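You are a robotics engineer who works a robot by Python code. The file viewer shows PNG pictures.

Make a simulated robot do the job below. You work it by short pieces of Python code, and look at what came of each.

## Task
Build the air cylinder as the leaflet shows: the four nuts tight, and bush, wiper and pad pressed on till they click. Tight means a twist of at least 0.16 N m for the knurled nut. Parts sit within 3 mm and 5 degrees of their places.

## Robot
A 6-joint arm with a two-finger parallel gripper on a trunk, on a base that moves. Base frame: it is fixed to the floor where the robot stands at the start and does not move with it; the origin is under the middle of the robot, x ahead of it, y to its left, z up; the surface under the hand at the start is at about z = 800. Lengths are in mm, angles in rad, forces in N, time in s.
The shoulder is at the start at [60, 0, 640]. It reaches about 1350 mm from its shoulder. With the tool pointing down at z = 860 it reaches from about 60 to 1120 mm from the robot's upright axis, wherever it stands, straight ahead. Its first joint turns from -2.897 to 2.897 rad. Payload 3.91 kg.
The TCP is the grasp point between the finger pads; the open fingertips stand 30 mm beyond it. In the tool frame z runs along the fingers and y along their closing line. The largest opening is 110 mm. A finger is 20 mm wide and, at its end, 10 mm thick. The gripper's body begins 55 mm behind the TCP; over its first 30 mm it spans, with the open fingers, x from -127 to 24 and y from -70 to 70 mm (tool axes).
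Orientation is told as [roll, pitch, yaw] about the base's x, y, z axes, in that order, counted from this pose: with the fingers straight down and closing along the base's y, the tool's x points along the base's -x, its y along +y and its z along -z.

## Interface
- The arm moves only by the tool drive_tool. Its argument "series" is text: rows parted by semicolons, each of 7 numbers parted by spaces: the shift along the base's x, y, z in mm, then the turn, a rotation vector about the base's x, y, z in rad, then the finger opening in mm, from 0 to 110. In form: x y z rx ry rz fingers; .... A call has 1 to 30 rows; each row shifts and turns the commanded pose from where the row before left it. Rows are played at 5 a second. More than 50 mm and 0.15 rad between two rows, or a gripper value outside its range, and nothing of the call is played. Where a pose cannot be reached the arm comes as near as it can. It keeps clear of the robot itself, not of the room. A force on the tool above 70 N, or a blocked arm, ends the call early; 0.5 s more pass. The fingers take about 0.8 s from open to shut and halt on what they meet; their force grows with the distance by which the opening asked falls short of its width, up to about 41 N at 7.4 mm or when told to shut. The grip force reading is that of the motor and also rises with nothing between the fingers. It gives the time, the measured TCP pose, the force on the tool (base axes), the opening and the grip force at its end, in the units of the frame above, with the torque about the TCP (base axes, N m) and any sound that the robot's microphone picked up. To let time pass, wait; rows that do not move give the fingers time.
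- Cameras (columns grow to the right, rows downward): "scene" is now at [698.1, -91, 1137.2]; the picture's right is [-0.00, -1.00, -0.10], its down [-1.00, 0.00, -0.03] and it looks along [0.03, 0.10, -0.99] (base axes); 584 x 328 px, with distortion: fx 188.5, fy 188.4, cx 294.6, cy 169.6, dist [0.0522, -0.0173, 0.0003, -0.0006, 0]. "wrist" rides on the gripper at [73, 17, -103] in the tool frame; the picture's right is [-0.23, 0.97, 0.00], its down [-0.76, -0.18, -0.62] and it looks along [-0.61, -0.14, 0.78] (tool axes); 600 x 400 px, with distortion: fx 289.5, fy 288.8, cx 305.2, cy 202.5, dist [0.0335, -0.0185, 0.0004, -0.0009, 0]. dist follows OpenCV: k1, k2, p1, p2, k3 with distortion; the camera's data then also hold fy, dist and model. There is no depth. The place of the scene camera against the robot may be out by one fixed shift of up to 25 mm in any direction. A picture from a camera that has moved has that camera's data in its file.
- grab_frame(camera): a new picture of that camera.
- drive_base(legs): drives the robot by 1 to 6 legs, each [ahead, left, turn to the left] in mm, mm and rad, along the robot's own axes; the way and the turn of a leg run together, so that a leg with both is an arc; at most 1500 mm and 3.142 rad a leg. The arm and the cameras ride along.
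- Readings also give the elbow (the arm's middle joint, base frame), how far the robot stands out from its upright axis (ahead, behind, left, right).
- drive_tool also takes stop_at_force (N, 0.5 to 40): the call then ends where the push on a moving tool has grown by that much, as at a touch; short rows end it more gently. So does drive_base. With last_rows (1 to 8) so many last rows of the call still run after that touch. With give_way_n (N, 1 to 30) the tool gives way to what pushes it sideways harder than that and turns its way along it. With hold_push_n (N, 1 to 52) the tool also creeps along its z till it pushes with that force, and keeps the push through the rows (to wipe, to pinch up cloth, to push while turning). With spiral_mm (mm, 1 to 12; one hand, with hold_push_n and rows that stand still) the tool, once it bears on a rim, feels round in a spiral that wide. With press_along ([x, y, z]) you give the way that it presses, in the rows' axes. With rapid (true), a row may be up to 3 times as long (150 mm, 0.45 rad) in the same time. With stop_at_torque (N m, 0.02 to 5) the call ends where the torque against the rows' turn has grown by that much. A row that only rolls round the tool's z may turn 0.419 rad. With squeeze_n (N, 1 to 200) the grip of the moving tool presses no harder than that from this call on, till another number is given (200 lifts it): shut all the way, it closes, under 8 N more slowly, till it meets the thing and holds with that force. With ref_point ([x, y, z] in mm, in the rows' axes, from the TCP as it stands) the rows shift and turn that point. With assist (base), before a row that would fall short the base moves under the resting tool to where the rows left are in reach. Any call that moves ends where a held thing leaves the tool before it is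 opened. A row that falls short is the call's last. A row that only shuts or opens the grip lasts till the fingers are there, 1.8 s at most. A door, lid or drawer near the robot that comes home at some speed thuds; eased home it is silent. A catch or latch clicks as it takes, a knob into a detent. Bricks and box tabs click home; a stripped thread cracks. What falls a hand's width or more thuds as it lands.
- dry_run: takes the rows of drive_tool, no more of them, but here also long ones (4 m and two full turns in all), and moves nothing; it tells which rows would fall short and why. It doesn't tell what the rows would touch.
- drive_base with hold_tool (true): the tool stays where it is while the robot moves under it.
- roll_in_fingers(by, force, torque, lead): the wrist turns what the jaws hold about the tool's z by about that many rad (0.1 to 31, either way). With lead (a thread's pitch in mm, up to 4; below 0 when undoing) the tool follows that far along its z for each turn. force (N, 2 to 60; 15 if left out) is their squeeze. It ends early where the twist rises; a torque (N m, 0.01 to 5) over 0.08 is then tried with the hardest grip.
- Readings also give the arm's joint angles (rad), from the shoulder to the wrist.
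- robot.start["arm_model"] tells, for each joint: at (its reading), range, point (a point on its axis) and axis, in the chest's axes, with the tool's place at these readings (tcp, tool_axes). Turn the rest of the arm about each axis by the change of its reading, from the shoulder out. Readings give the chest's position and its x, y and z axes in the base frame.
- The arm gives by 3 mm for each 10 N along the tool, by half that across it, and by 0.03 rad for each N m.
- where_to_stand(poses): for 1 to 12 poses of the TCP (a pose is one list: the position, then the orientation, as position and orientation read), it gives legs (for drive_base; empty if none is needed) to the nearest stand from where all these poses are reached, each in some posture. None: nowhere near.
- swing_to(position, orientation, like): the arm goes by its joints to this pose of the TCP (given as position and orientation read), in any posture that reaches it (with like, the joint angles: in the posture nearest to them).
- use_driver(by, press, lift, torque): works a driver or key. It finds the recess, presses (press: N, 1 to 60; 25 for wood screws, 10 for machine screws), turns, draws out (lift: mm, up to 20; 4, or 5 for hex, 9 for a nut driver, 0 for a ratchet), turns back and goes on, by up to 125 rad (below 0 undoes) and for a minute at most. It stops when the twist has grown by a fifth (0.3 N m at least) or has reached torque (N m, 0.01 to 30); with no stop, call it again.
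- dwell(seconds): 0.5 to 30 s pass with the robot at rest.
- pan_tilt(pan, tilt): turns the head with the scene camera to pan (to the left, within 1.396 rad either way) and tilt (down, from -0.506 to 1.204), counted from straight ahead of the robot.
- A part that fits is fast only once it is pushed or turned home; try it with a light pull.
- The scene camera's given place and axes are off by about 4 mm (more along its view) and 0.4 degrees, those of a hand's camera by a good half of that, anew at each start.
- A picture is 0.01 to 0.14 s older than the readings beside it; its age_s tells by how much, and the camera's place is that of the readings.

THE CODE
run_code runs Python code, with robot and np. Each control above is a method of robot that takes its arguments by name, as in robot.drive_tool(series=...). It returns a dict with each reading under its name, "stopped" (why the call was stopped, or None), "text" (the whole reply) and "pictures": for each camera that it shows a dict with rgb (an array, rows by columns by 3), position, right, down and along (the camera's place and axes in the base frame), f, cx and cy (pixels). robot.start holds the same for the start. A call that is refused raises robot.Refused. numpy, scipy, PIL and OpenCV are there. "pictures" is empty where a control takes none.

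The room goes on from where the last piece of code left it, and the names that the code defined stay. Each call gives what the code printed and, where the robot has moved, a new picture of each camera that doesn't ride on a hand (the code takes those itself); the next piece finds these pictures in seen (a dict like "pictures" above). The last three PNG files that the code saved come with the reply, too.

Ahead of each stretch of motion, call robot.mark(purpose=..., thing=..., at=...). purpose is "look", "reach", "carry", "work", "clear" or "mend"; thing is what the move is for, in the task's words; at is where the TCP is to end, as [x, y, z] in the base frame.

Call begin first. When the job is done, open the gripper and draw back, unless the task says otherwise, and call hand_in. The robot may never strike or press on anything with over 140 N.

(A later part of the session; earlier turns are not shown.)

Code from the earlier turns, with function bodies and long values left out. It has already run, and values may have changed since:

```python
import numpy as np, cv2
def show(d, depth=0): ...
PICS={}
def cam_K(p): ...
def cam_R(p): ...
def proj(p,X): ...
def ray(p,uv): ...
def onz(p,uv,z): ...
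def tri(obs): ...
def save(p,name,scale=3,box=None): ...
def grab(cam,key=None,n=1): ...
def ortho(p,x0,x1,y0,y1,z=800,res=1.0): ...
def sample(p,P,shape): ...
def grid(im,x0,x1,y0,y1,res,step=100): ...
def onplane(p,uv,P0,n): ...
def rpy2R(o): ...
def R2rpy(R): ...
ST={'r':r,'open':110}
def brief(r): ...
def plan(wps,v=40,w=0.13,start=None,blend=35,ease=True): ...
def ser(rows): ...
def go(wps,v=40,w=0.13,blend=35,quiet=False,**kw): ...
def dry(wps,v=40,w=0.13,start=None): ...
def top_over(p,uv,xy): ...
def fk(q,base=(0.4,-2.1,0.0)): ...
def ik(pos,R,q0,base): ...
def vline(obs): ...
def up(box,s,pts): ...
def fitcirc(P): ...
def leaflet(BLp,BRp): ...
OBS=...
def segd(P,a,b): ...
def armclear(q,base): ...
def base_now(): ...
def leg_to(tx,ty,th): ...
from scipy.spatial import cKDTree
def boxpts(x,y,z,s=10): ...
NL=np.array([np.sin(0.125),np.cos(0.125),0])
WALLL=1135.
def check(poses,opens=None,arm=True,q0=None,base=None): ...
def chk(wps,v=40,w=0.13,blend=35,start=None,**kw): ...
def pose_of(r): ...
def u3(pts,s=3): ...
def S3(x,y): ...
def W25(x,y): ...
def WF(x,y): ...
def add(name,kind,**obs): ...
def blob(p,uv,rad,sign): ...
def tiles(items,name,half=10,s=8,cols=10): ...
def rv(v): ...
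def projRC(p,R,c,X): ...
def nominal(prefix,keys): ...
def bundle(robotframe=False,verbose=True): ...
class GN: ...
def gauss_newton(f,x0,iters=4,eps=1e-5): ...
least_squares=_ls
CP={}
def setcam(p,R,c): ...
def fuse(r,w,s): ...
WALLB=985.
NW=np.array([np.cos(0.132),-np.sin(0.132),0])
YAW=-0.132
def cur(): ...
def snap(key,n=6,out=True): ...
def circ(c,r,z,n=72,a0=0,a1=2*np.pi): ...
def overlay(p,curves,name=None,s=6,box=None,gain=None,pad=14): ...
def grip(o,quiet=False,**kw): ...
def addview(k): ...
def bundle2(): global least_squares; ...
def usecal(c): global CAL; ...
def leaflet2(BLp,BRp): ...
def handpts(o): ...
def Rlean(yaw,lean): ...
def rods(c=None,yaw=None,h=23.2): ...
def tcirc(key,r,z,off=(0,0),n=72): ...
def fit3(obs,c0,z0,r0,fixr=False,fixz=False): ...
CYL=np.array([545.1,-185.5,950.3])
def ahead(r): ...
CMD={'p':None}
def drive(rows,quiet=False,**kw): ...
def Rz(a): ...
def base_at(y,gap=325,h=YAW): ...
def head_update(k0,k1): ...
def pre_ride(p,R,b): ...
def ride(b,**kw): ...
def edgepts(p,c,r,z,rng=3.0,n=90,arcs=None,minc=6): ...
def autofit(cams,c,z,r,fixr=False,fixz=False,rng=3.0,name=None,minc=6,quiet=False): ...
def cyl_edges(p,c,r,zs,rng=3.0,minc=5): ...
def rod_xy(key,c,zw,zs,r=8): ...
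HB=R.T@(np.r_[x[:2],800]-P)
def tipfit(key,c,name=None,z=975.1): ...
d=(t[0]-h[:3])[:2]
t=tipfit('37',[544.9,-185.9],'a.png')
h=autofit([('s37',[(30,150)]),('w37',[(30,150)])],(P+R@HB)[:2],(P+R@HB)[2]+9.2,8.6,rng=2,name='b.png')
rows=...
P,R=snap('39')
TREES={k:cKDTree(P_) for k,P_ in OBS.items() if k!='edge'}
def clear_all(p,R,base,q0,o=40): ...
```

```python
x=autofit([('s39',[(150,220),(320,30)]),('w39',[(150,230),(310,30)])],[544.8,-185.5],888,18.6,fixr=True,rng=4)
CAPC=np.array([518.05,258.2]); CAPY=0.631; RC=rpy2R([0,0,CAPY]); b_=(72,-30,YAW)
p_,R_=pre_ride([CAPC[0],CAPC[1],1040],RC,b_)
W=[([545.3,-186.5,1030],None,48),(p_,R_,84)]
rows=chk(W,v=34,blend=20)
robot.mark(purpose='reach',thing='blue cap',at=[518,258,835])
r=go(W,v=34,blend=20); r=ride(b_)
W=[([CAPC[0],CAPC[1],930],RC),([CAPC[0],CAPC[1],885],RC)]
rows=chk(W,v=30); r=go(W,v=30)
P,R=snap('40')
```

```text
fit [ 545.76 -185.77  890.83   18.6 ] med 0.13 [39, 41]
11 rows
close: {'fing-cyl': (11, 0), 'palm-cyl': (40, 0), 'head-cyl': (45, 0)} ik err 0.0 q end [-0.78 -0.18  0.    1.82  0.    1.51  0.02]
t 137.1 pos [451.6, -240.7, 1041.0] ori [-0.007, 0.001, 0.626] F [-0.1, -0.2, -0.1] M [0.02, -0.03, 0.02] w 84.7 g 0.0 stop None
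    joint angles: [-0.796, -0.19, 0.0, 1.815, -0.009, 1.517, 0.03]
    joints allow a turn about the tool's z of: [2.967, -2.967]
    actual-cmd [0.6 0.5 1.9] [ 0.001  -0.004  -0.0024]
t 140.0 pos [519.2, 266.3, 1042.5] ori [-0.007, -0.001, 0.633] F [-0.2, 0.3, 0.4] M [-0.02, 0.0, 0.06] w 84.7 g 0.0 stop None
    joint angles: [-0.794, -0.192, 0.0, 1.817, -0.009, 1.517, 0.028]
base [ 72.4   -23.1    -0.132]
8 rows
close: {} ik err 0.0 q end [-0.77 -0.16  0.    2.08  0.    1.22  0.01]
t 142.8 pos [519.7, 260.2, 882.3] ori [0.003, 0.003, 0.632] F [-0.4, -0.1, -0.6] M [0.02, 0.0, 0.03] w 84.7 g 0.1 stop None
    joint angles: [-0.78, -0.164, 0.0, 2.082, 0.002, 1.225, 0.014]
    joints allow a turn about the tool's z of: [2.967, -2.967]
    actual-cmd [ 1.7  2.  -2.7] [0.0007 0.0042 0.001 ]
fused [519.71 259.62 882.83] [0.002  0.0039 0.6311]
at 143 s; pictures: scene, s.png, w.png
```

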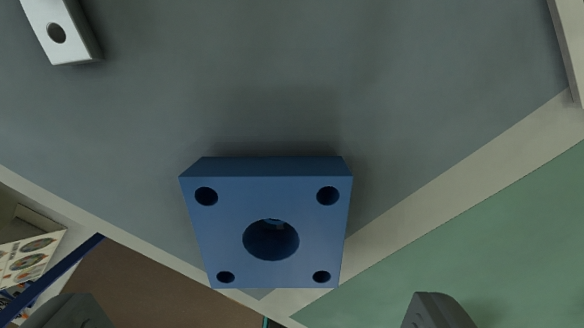

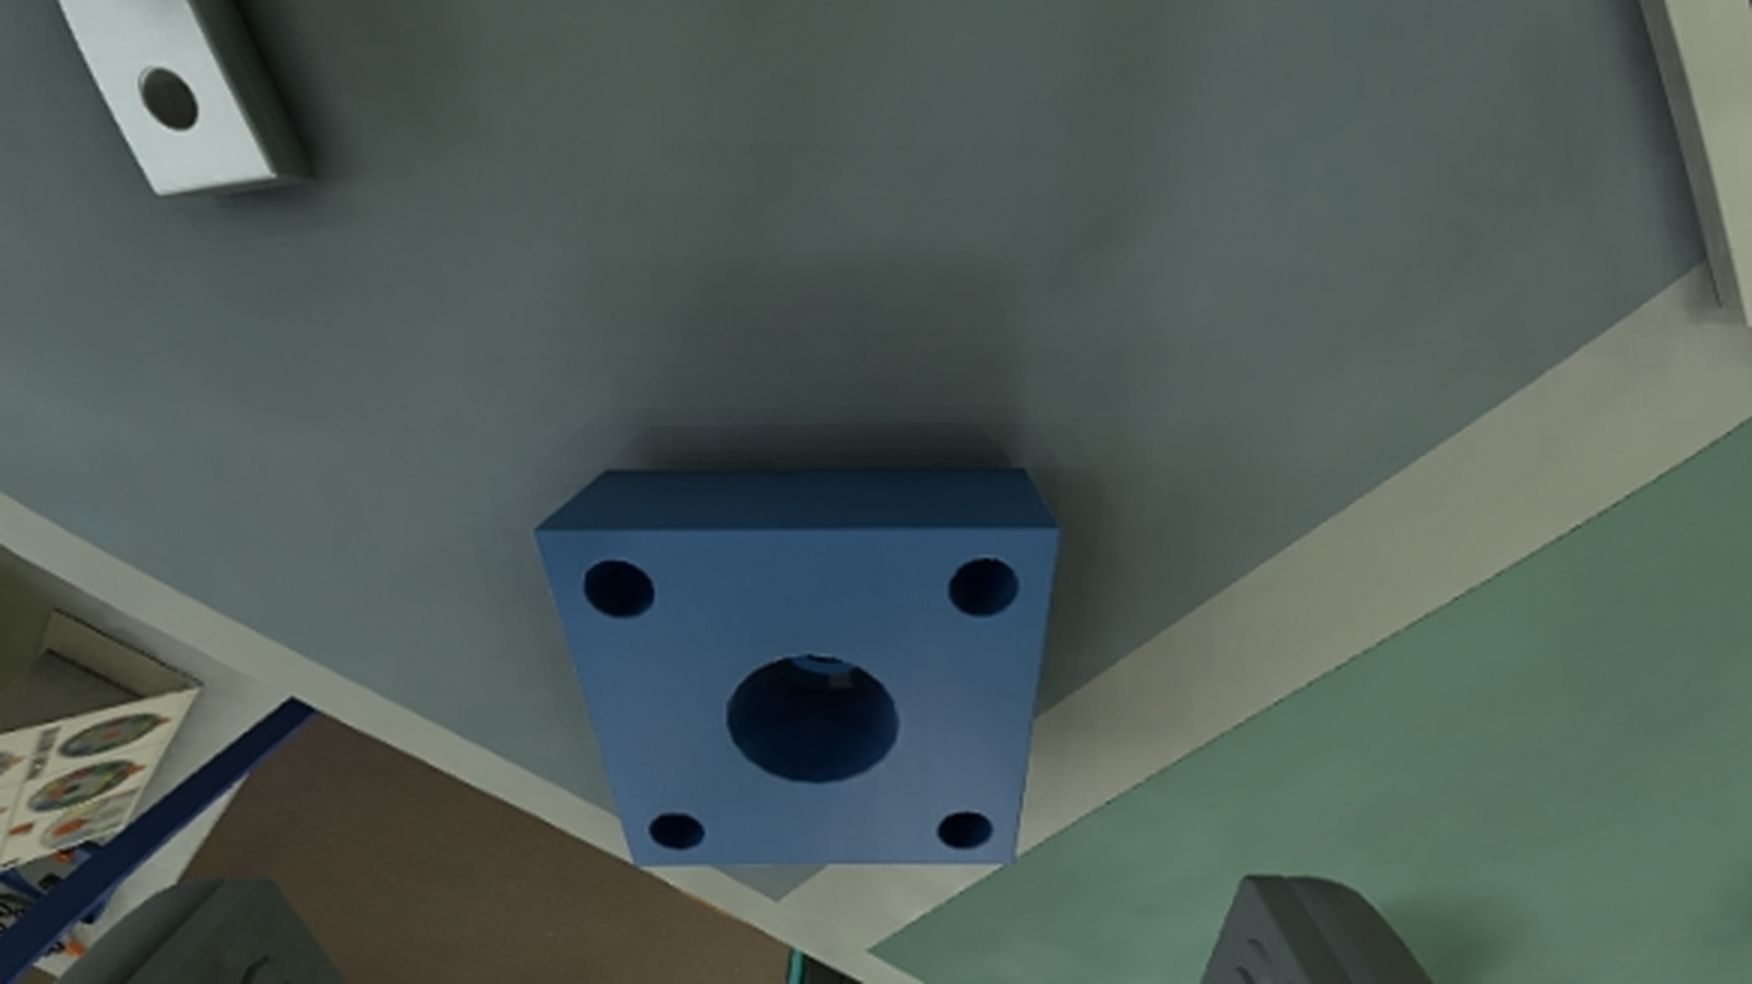

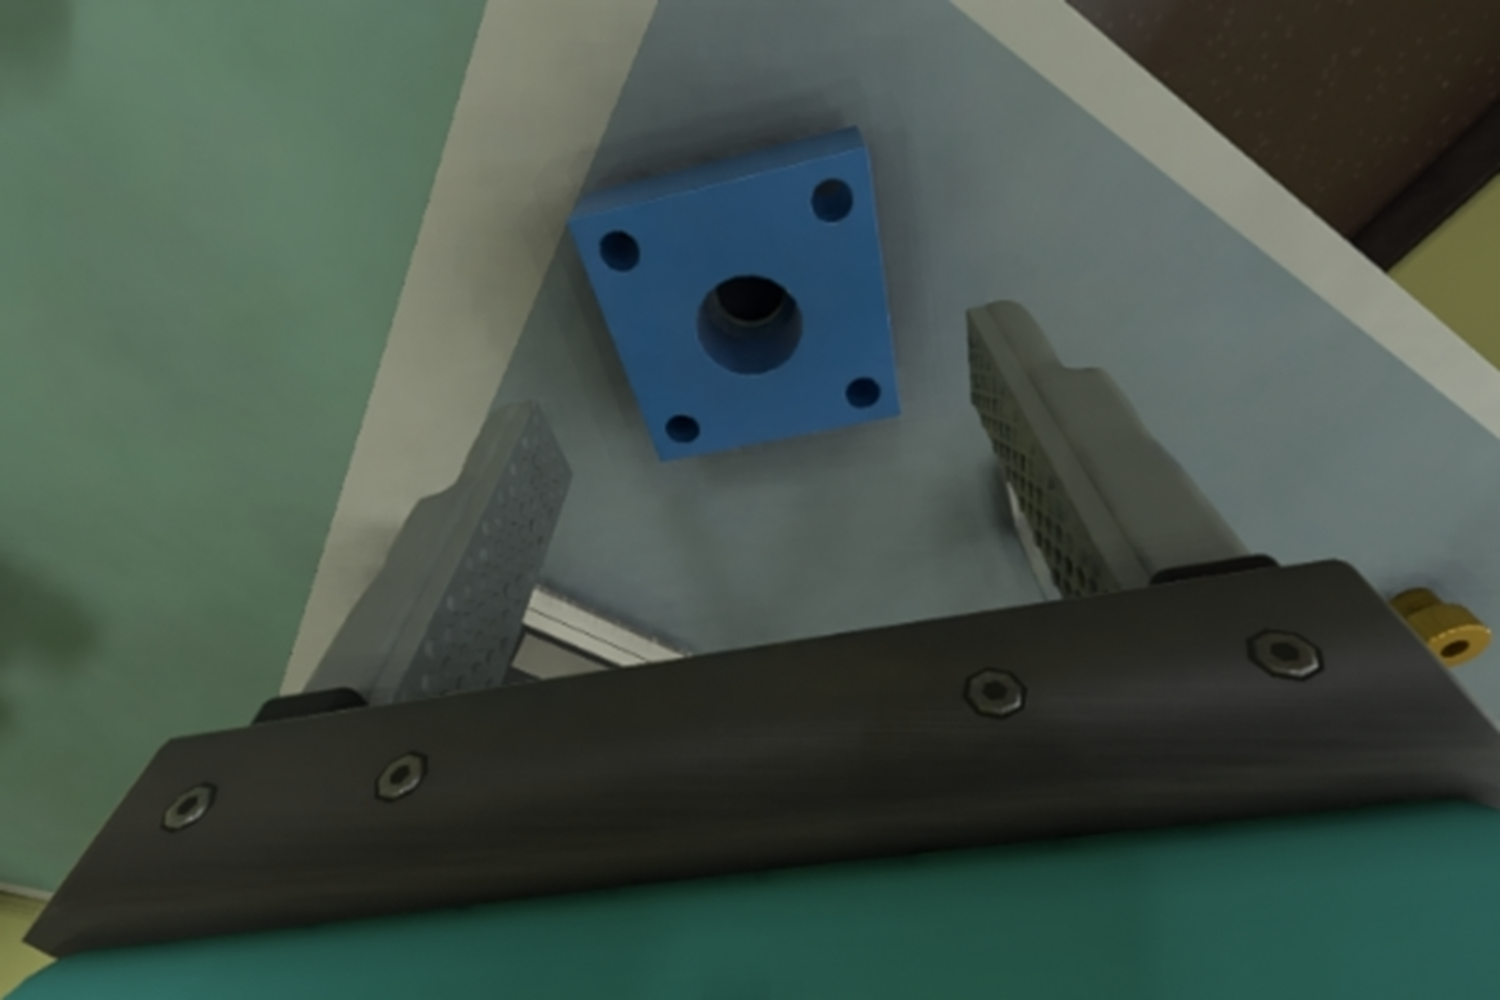

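```python
def capfit(key,c,yaw,z,which=(0,1,2,3),cams='sw',rng=3):
    H=[autofit([(k+key,None) for k in cams],h,z,4.5,rng=rng,quiet=True,fixz=(len(cams)==1),minc=4) for i,h in enumerate(rods(c,yaw,23.25)) if i in which]
    H=np.array(H); print(H.round(2)); M=np.array([[1,1],[1,-1],[-1,1],[-1,-1]])[list(which)]*23.25
    s=least_squares(lambda x:(M@Rz(x[2])[:2,:2].T+x[:2]-H[:,:2]).ravel(),[c[0],c[1],yaw]); print('centre',s.x[:2].round(2),'yaw',s.x[2].round(4),'z',H[:,2].mean().round(2),'res',np.abs(s.fun).max().round(2)); return s.x,H
cx,H=capfit('40',CAPC,CAPY,824)
m=autofit([('s40',None),('w40',None)],cx[:2],824,12,name='a.png',minc=4)
ctop=tri([(CP['s40'],S3(1058,526)),(CP['w40'],W25(660,461))]); print(ctop, np.linalg.norm(ctop[0][:2]-cx[:2])*np.sqrt(2))
print('bottom corner',top_over(CP['s40'],S3(1025,468),ctop[0][:2]))
c2=tri([(CP['s40'],S3(633,864)),(CP['w40'],W25(866,147))]); print(c2,top_over(CP['w40'],W25(857,127),c2[0][:2]))
save(PICS['w40'],'b.png',14,(270,100,330,160))
```

```text
[[522.82 290.   824.39   4.26]
 [550.16 252.6  824.31   4.28]
 [485.46 262.74 824.37   4.28]
 [512.84 225.32 824.39   4.31]]
centre [517.82 257.67] yaw 0.6311 z 824.37 res 0.15
fit [517.83 257.66 824.41  12.2 ] med 0.08 [90, 90]
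(array([562.19280598, 250.64297719, 823.74944591]), [0.19, 0.19]) 63.53432198571332
bottom corner [562.15982402 250.65565665 804.49398965]
(array([473.7983369 , 264.65155389, 824.15943021]), [0.19, 0.19]) [473.75988089 264.67730412 805.28960409]
at 143 s; pictures: a.png, b.png
```

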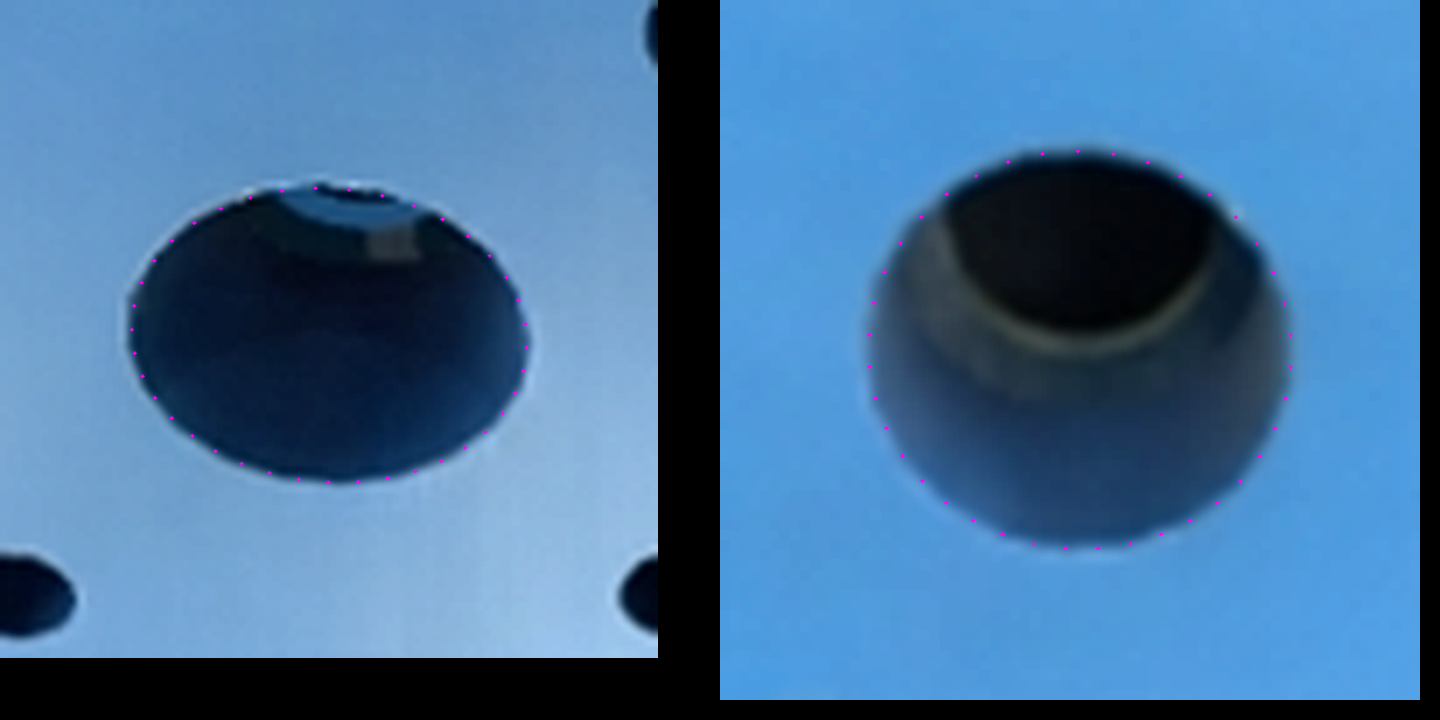

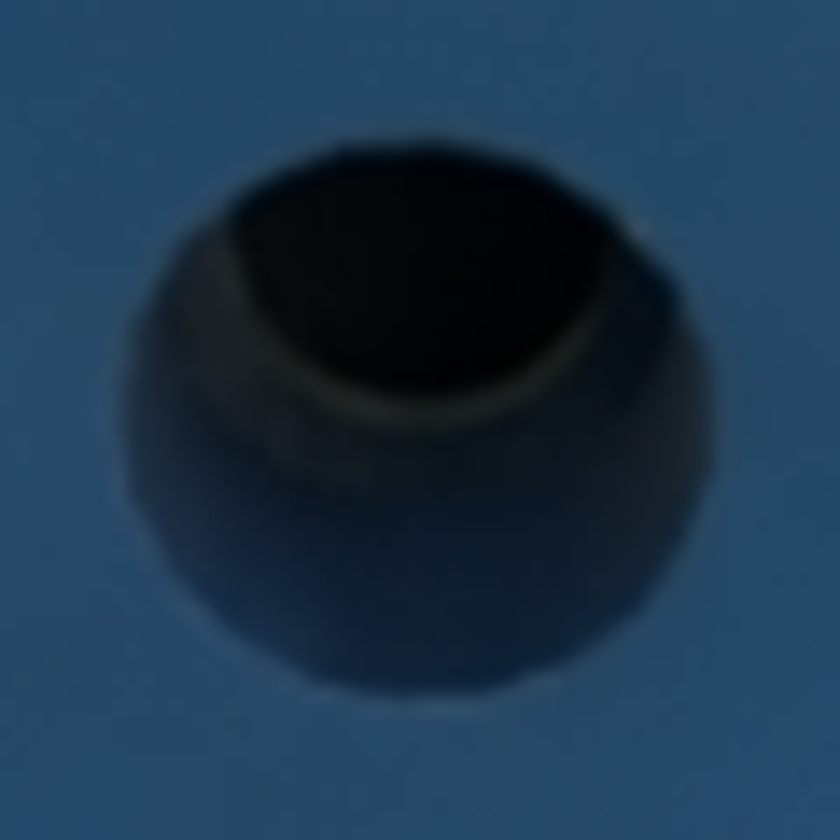

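```python
RC=rpy2R([0,0,cx[2]])
r=go([([cx[0],cx[1],836.5],RC,78)],v=12)
r=grip(0,squeeze_n=200)
P,R=snap('41')
cx2,H2=capfit('41',cx[:2],cx[2],824.4,cams='w')
HB=R.T@(np.r_[cx2[:2],804.5]-P); print(HB, 'rel yaw',cx2[2]-R2rpy(R)[2])
```

```text
t 144.5 pos [515.7, 255.3, 837.5] ori [-0.006, -0.001, 0.63] F [1.0, -0.2, -0.6] M [0.0, 0.01, -0.01] w 77.7 g 0.1 stop None
    joint angles: [-0.782, -0.15, 0.0, 2.155, -0.009, 1.134, 0.019]
    joints allow a turn about the tool's z of: [2.967, -2.967]
    actual-cmd [-0.5 -0.9 -1.2] [-0.0049 -0.     -0.001 ]
t 145.6 pos [515.6, 255.8, 837.5] ori [-0.006, 0.001, 0.63] F [0.3, -0.5, 0.0] M [0.05, -0.02, -0.03] w 63.3 g 41.2 stop None
    mean force: [-0.04, -0.33, 0.71]
    joint angles: [-0.784, -0.148, 0.0, 2.155, -0.009, 1.134, 0.021]
    joints allow a turn about the tool's z of: [2.967, -2.967]
    actual-cmd [-0.6 -0.4 -1.2] [-0.0061  0.0016 -0.001 ]
fused [516.02 255.68 837.  ] [-0.0064  0.0012  0.6302]
[[522.91 289.11 824.4    4.2 ]
 [549.96 251.8  824.4    4.16]
 [485.61 262.07 824.4    4.27]
 [512.8  224.73 824.4    4.24]]
centre [517.82 256.93] yaw 0.6284 z 824.4 res 0.34
[-2.23116325  0.15127885 32.49412244] rel yaw -0.001880875274717142
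at 146 s; pictures: scene, s.png, w.png
```

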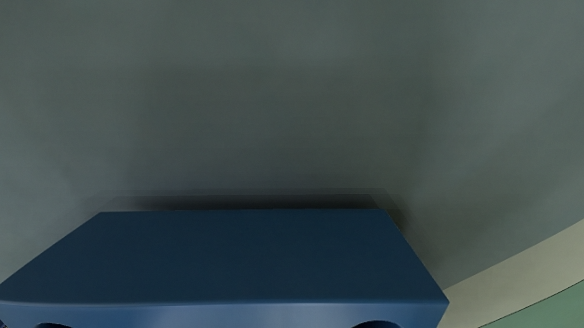

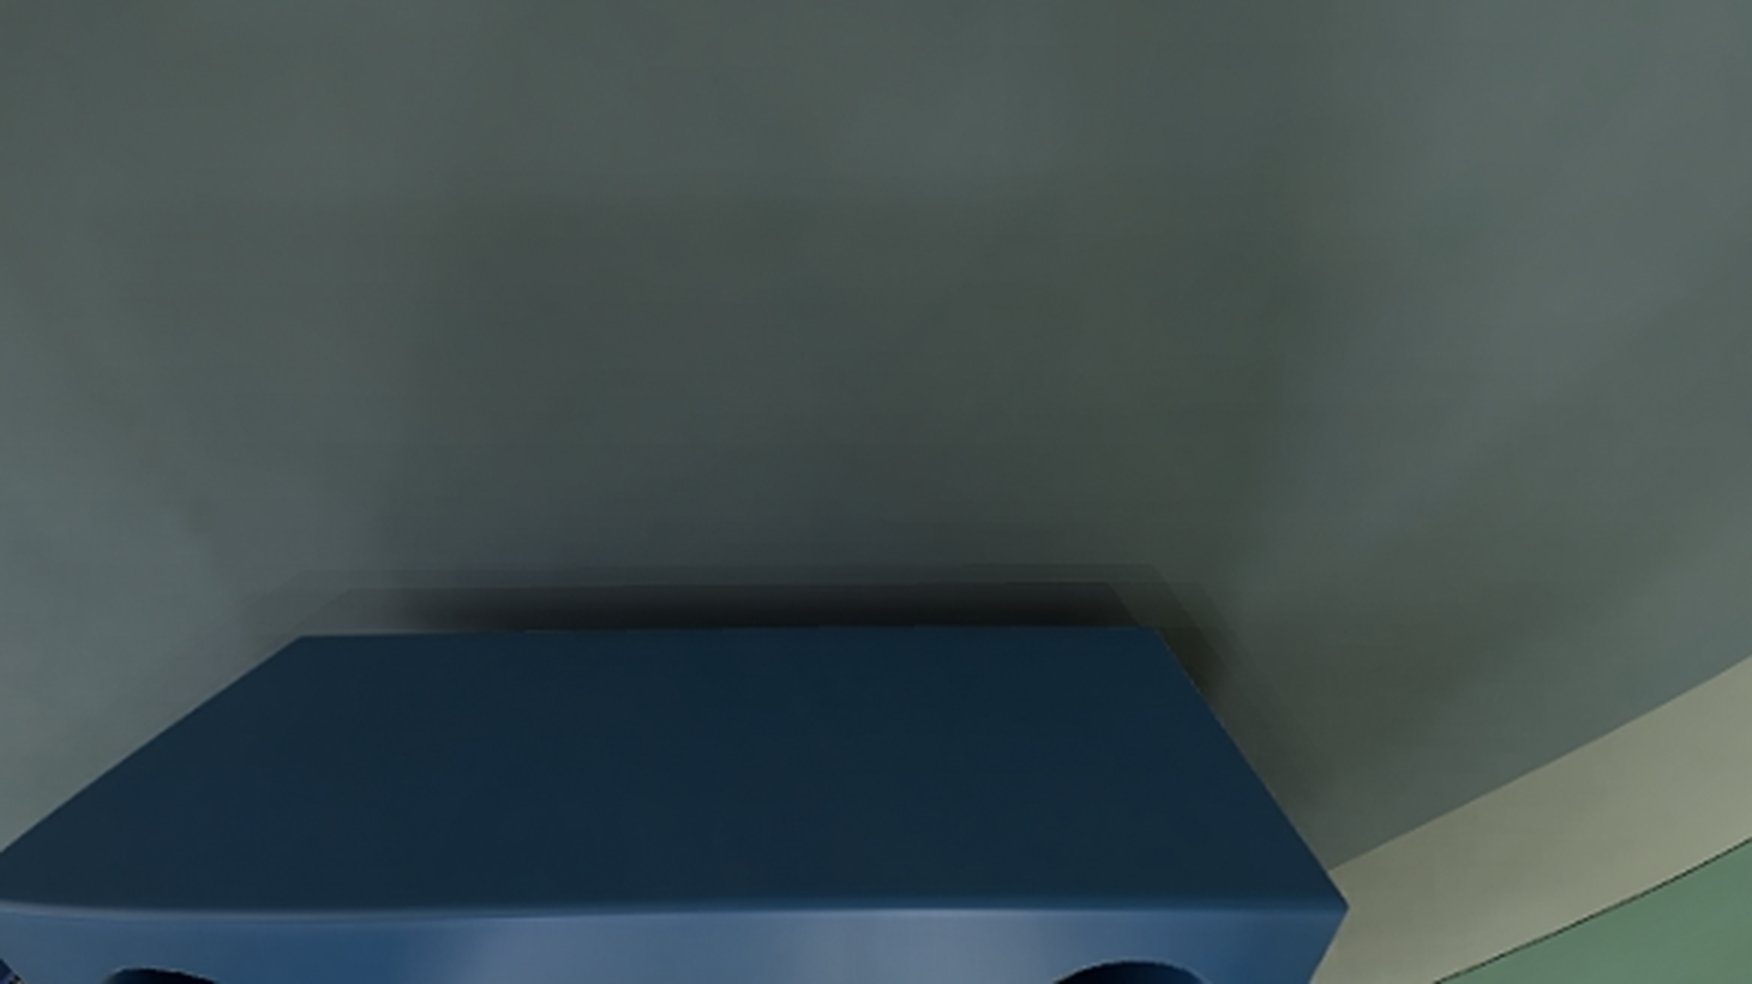

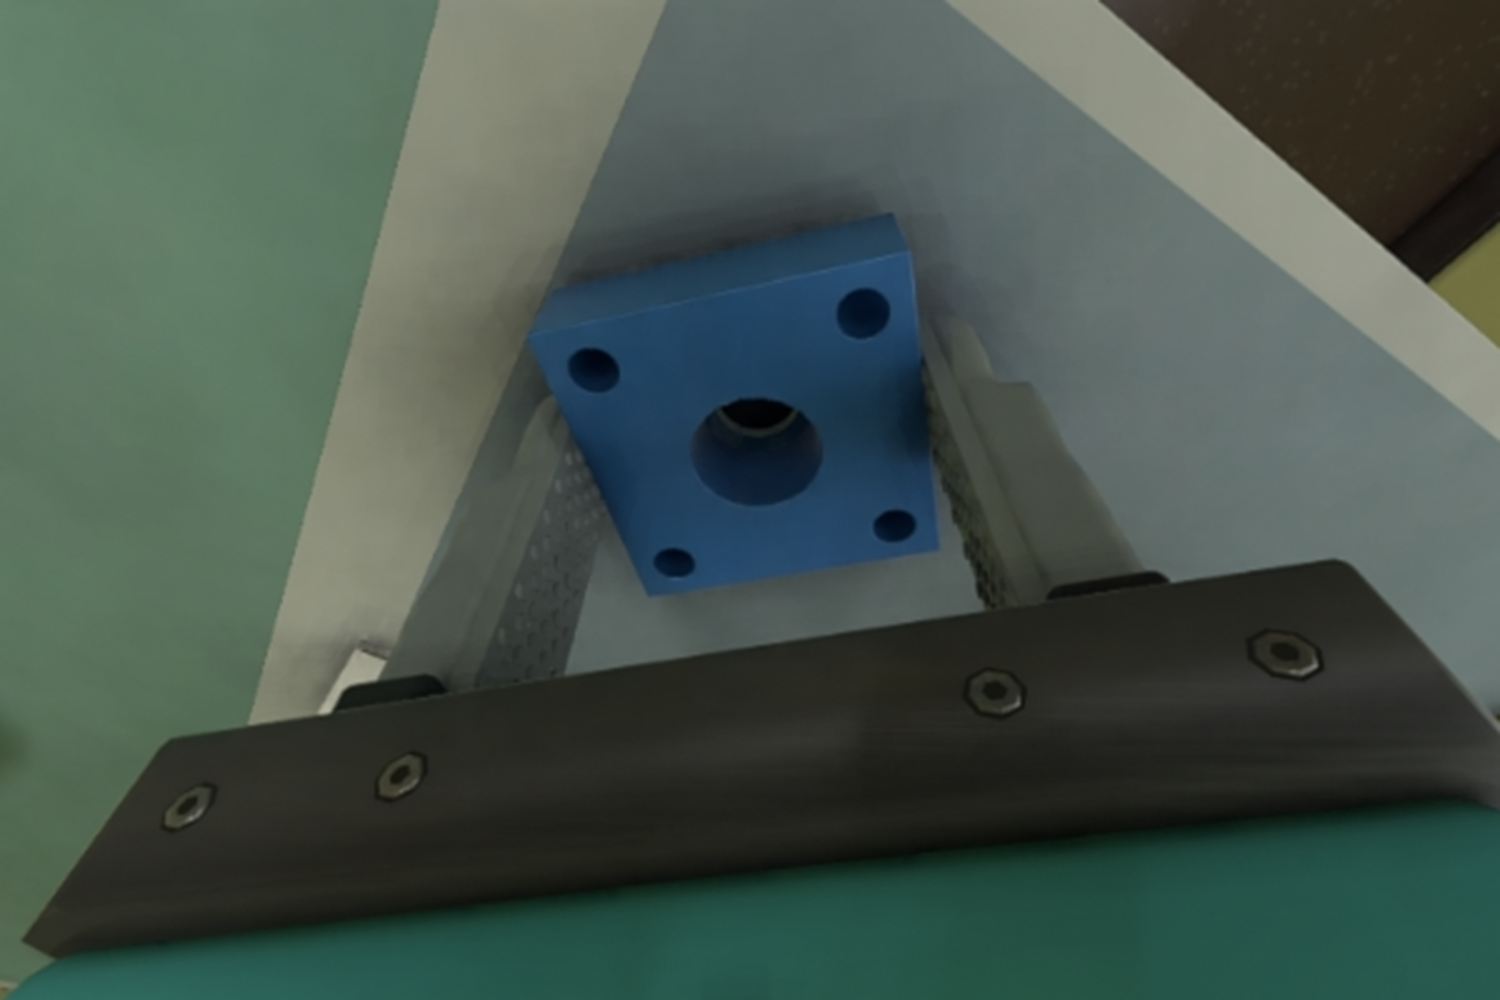

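```python
RH=rpy2R([0,0.001,YAW+0.002]); HP=np.r_[CYL[:2],984]-RH@HB; print(HP)
W=[([516,255,900],None),([530,60,1045],rpy2R([0,0,0.15])),(HP+[0,8,30],RH),(HP,RH)]
rows=chk(W,v=36,blend=40)
robot.mark(purpose='carry',thing='blue cap',at=HP.round(1).tolist())
r=go(W,v=36,blend=40)
P,R=snap('42'); print(P+R@HB)
```

```text
[ 542.90027367 -185.3649799  1016.49633735]
18 rows
close: {'fing-cyl': (11, 17)} ik err 0.0 q end [ 0.24 -0.27  0.    1.93 -0.    1.48 -0.24]
t 150.3 pos [545.5, -186.2, 1015.8] ori [0.002, -0.003, -0.131] F [0.0, 0.4, -2.3] M [-0.01, 0.01, 0.03] w 63.3 g 41.2 stop None
    joint angles: [0.234, -0.269, 0.0, 1.927, 0.002, 1.482, -0.239]
    joints allow a turn about the tool's z of: [3.142, -2.618]
    actual-cmd [ 2.5 -1.4 -2.4] [-0.0022  0.0014 -0.0017]
fused [ 544.78 -186.28 1015.83] [ 0.002  -0.0017 -0.1304]
[ 547.07684985 -186.35757585  983.33950068]
at 150 s; pictures: scene, s.png, w.png
```

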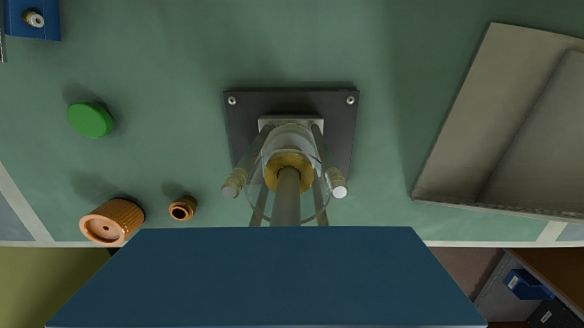

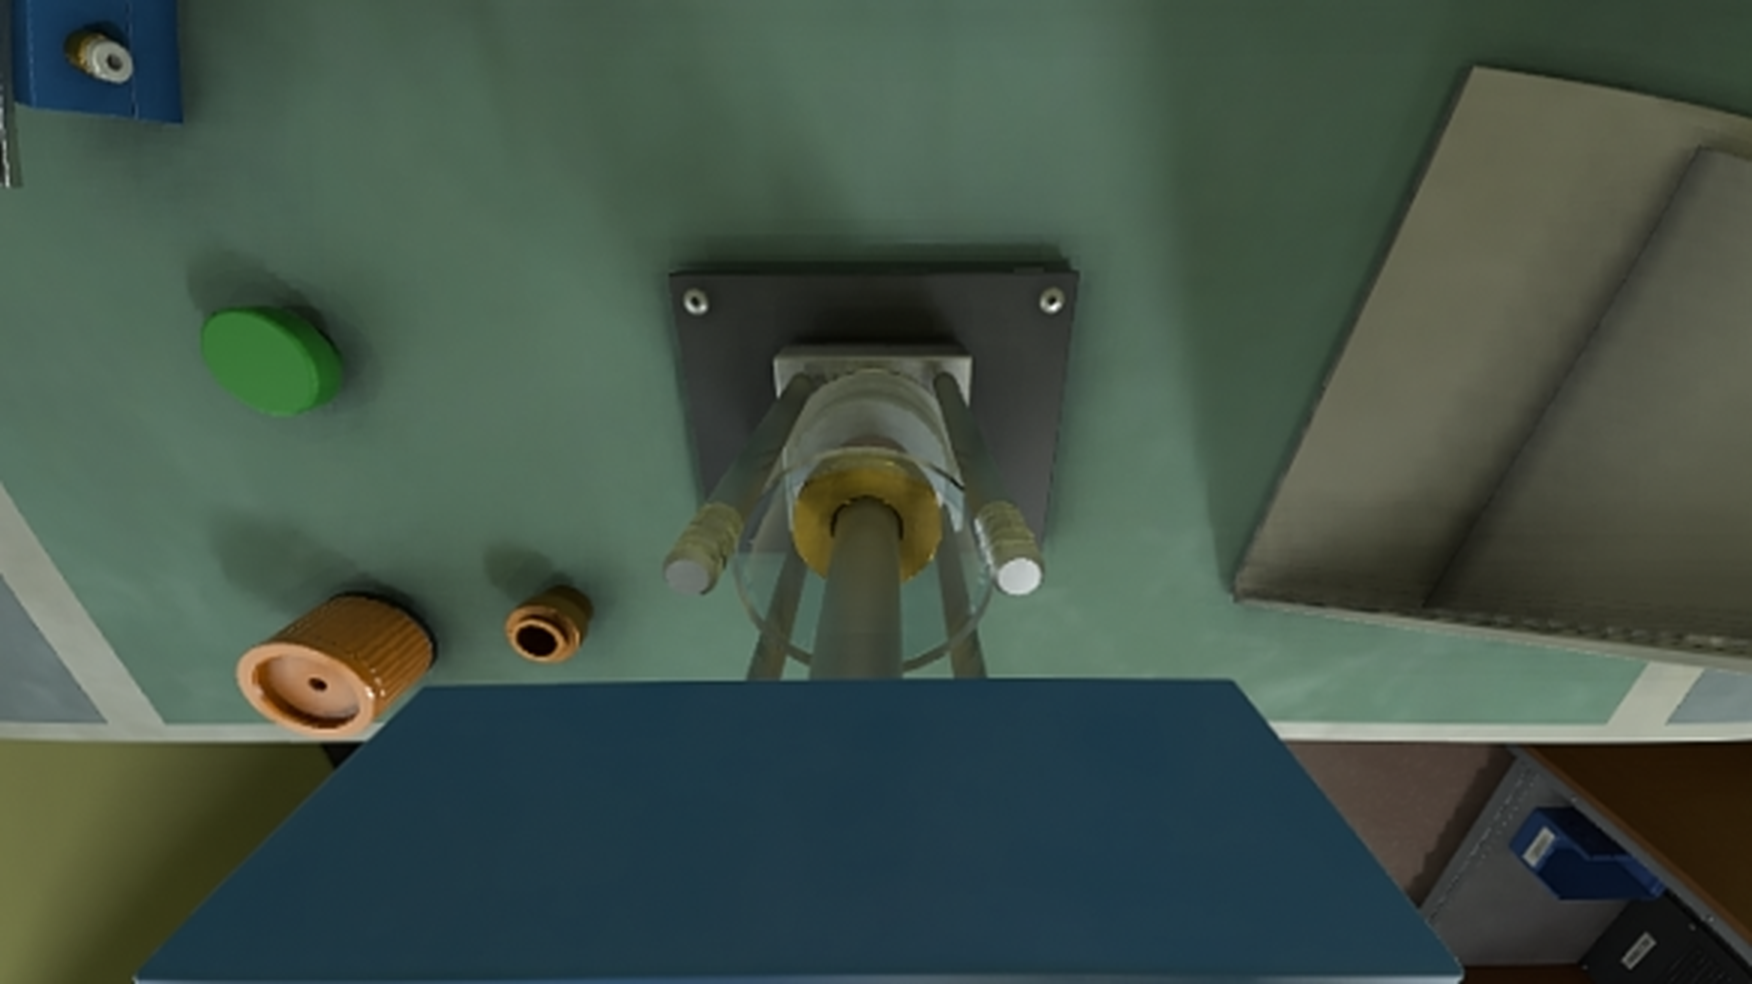

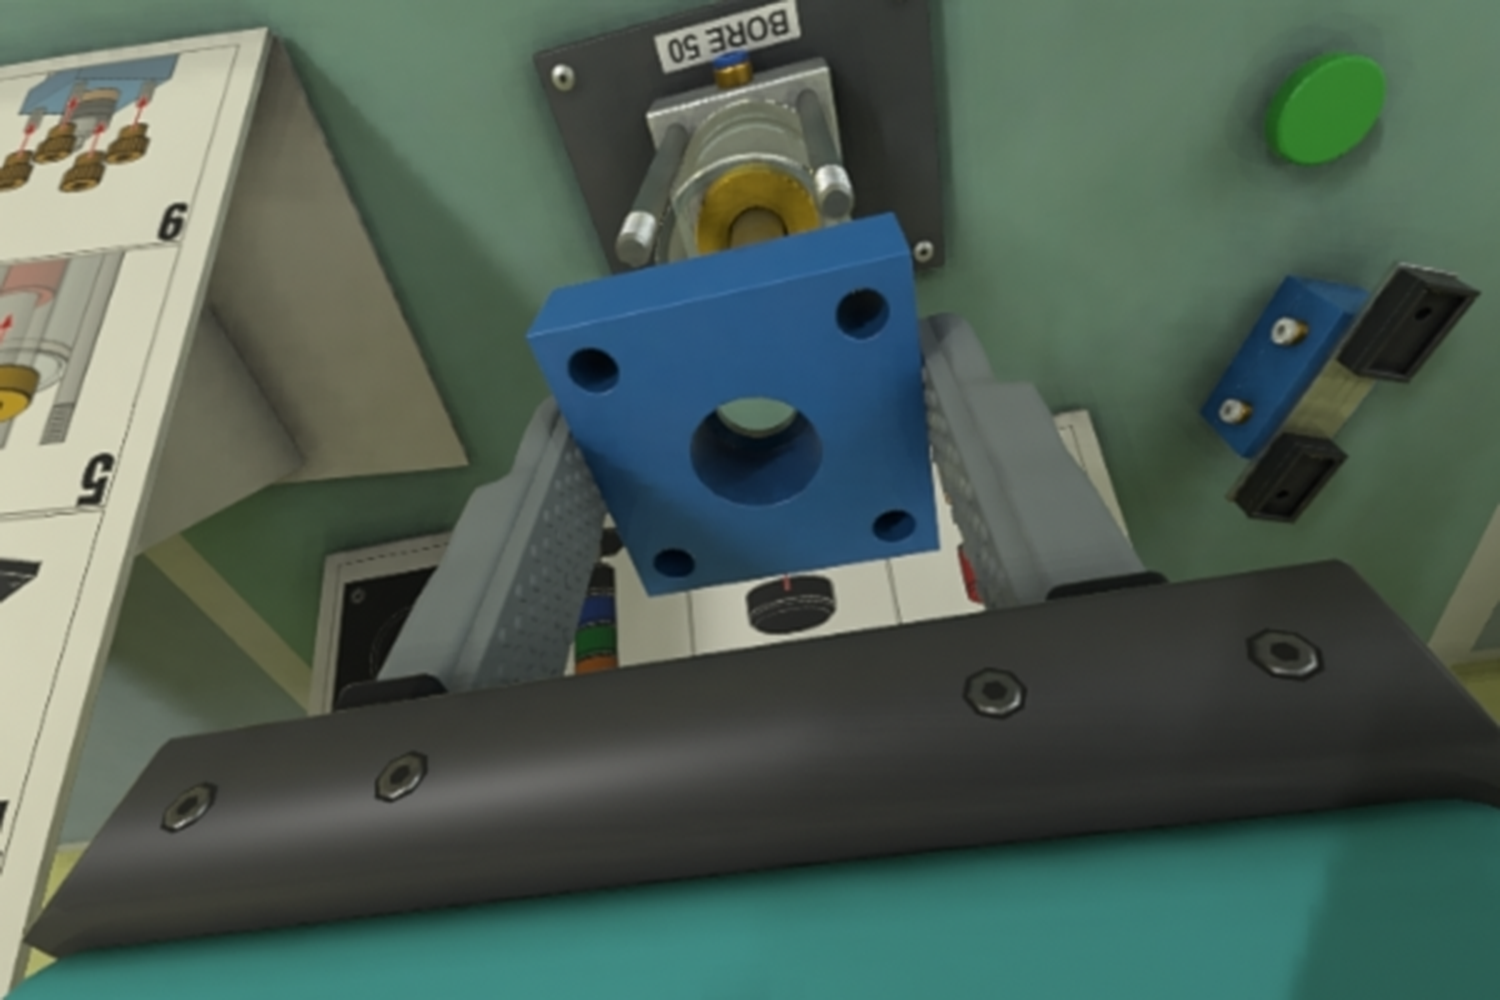

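```python
P,R=snap('43')
print(P, R2rpy(R))
print(ST.keys(), CMD)
```

```text
fused [ 544.78 -186.28 1015.83] [ 0.002  -0.0017 -0.1304]
[ 544.78025223 -186.2753382  1015.82931206] [ 0.00202209 -0.00174319 -0.13035441]
dict_keys(['r', 'open', 'fused', 'fused_for']) {'p': array([ 543.04567729, -184.8049186 , 1018.16433898]), 'R': array([[-0.99164776,  0.1288938 ,  0.00459357],
       [ 0.1289115 ,  0.99164886,  0.00379029],
       [-0.00406666,  0.0043508 , -0.99998227]])}
at 150 s; pictures: s.png, w.png
```

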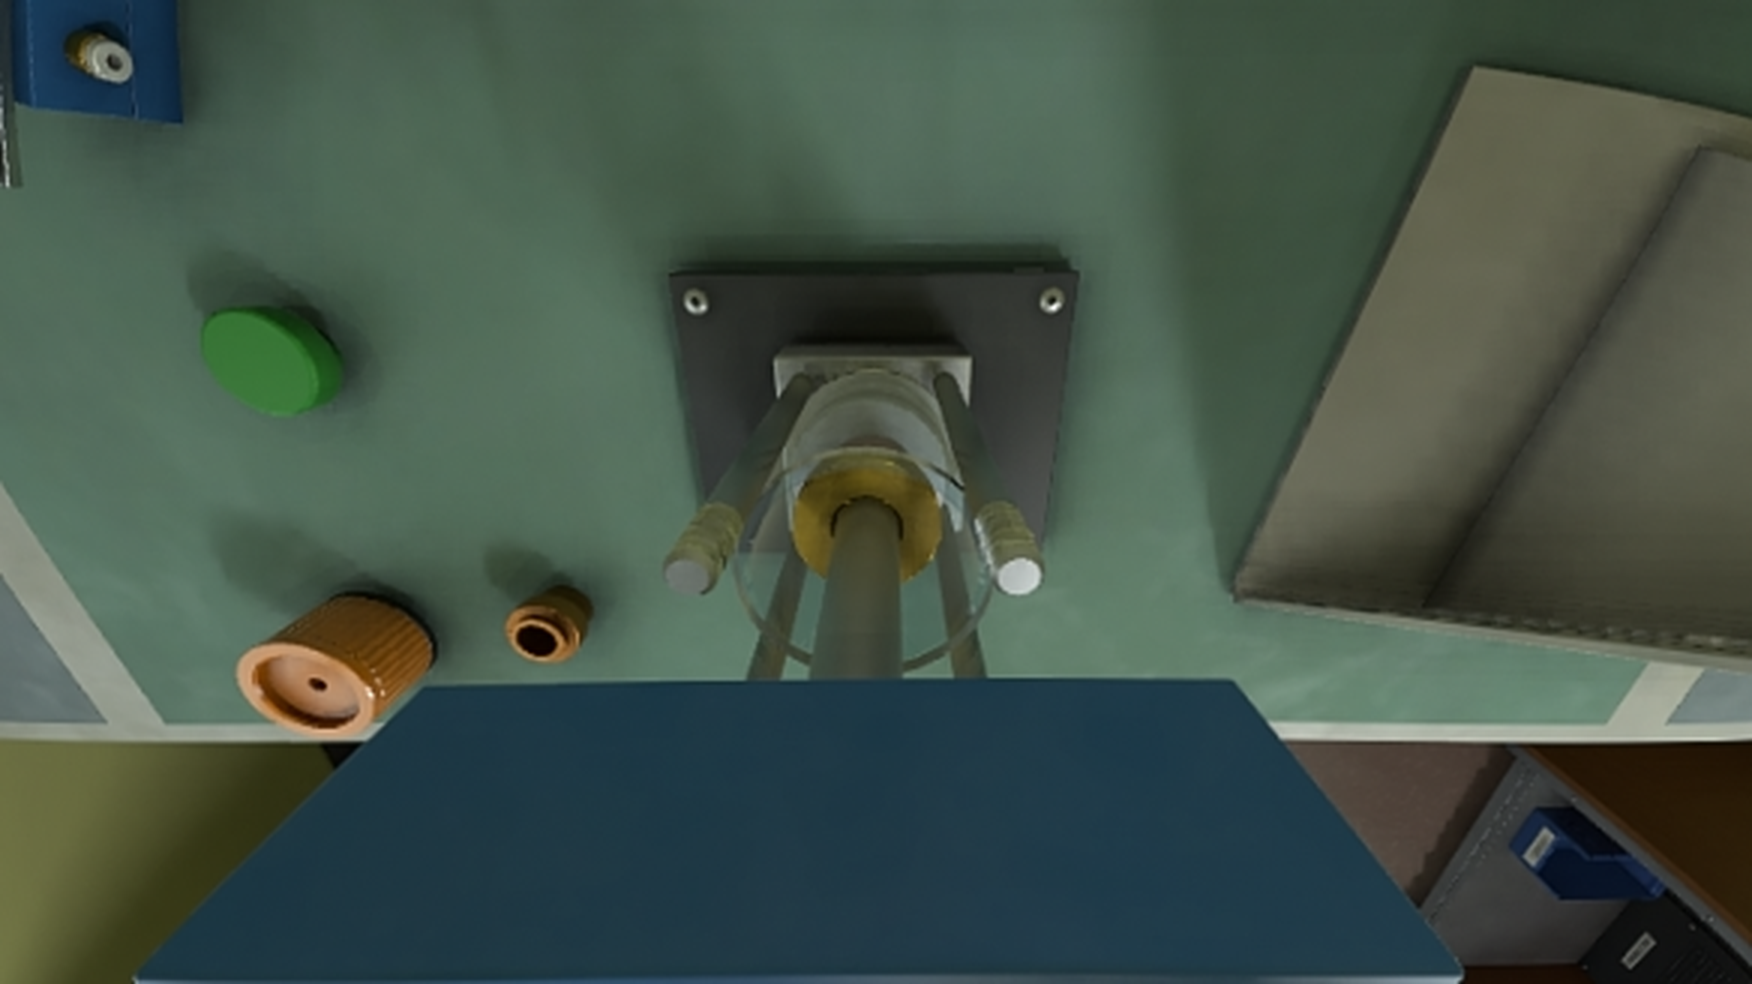

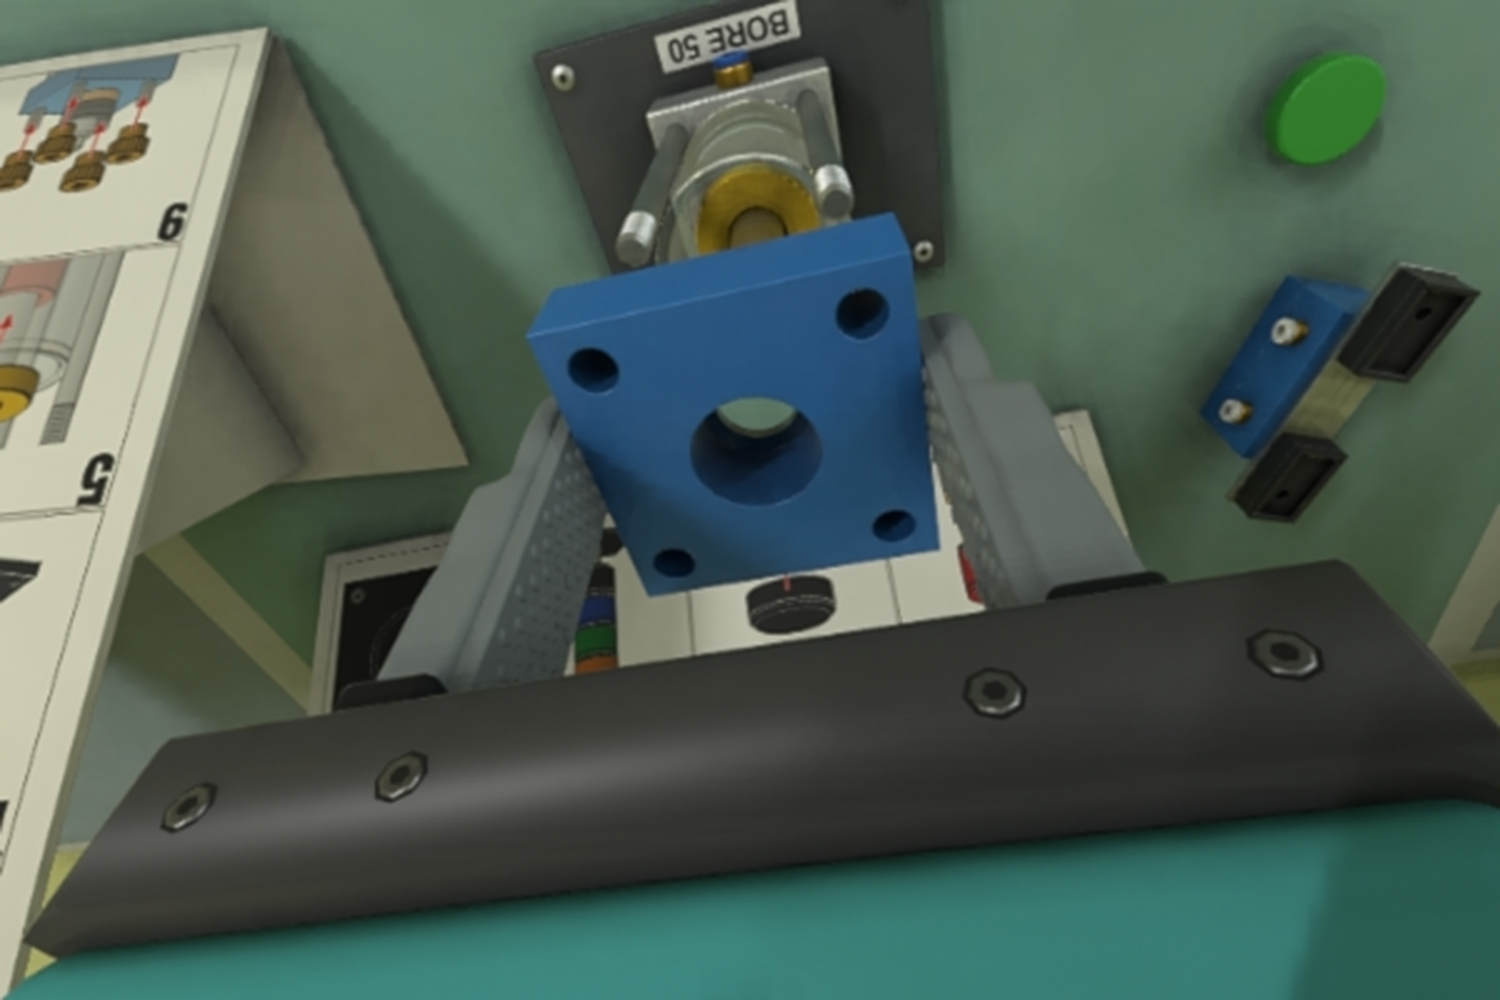

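```python
for k,(x,y) in enumerate([(686,577),(1019,577)]):
    print('scene',onz(CP['s43'],S3(x,y),950.3))
for k,(x,y) in enumerate([(633,248),(836,202)]):
    print('wrist',onz(CP['w43'],W25(x,y),950.3))
print(rods())
rr=rods()
cur=[circ(r[:2],3,950.3) for r in rr]+[circ(r[:2],4,949.3) for r in rr]
overlay(CP['s43'],cur[:2]+cur[4:6],'a.png',None)
overlay(CP['w43'],cur[2:4]+cur[6:8],'b.png',None)
print(P+R@np.array(HB))
```

```text
scene [[ 570.7780016 -165.2264868  950.3      ]]
scene [[ 564.53793768 -211.7401018   950.3       ]]
wrist [[ 518.67077589 -205.37122365  950.3       ]]
wrist [[ 525.13661741 -159.75822073  950.3       ]]
[array([ 571.15168944, -165.55533963]), array([ 565.04466037, -211.55168944]), array([ 525.15533963, -159.44831056]), array([ 519.04831056, -205.44466037])]
a.png box (205, 167, 361, 211) s 9
b.png box (232, 57, 355, 119) s 12
[ 547.07684985 -186.35757585  983.33950068]
at 150 s; pictures: a.png, b.png
```

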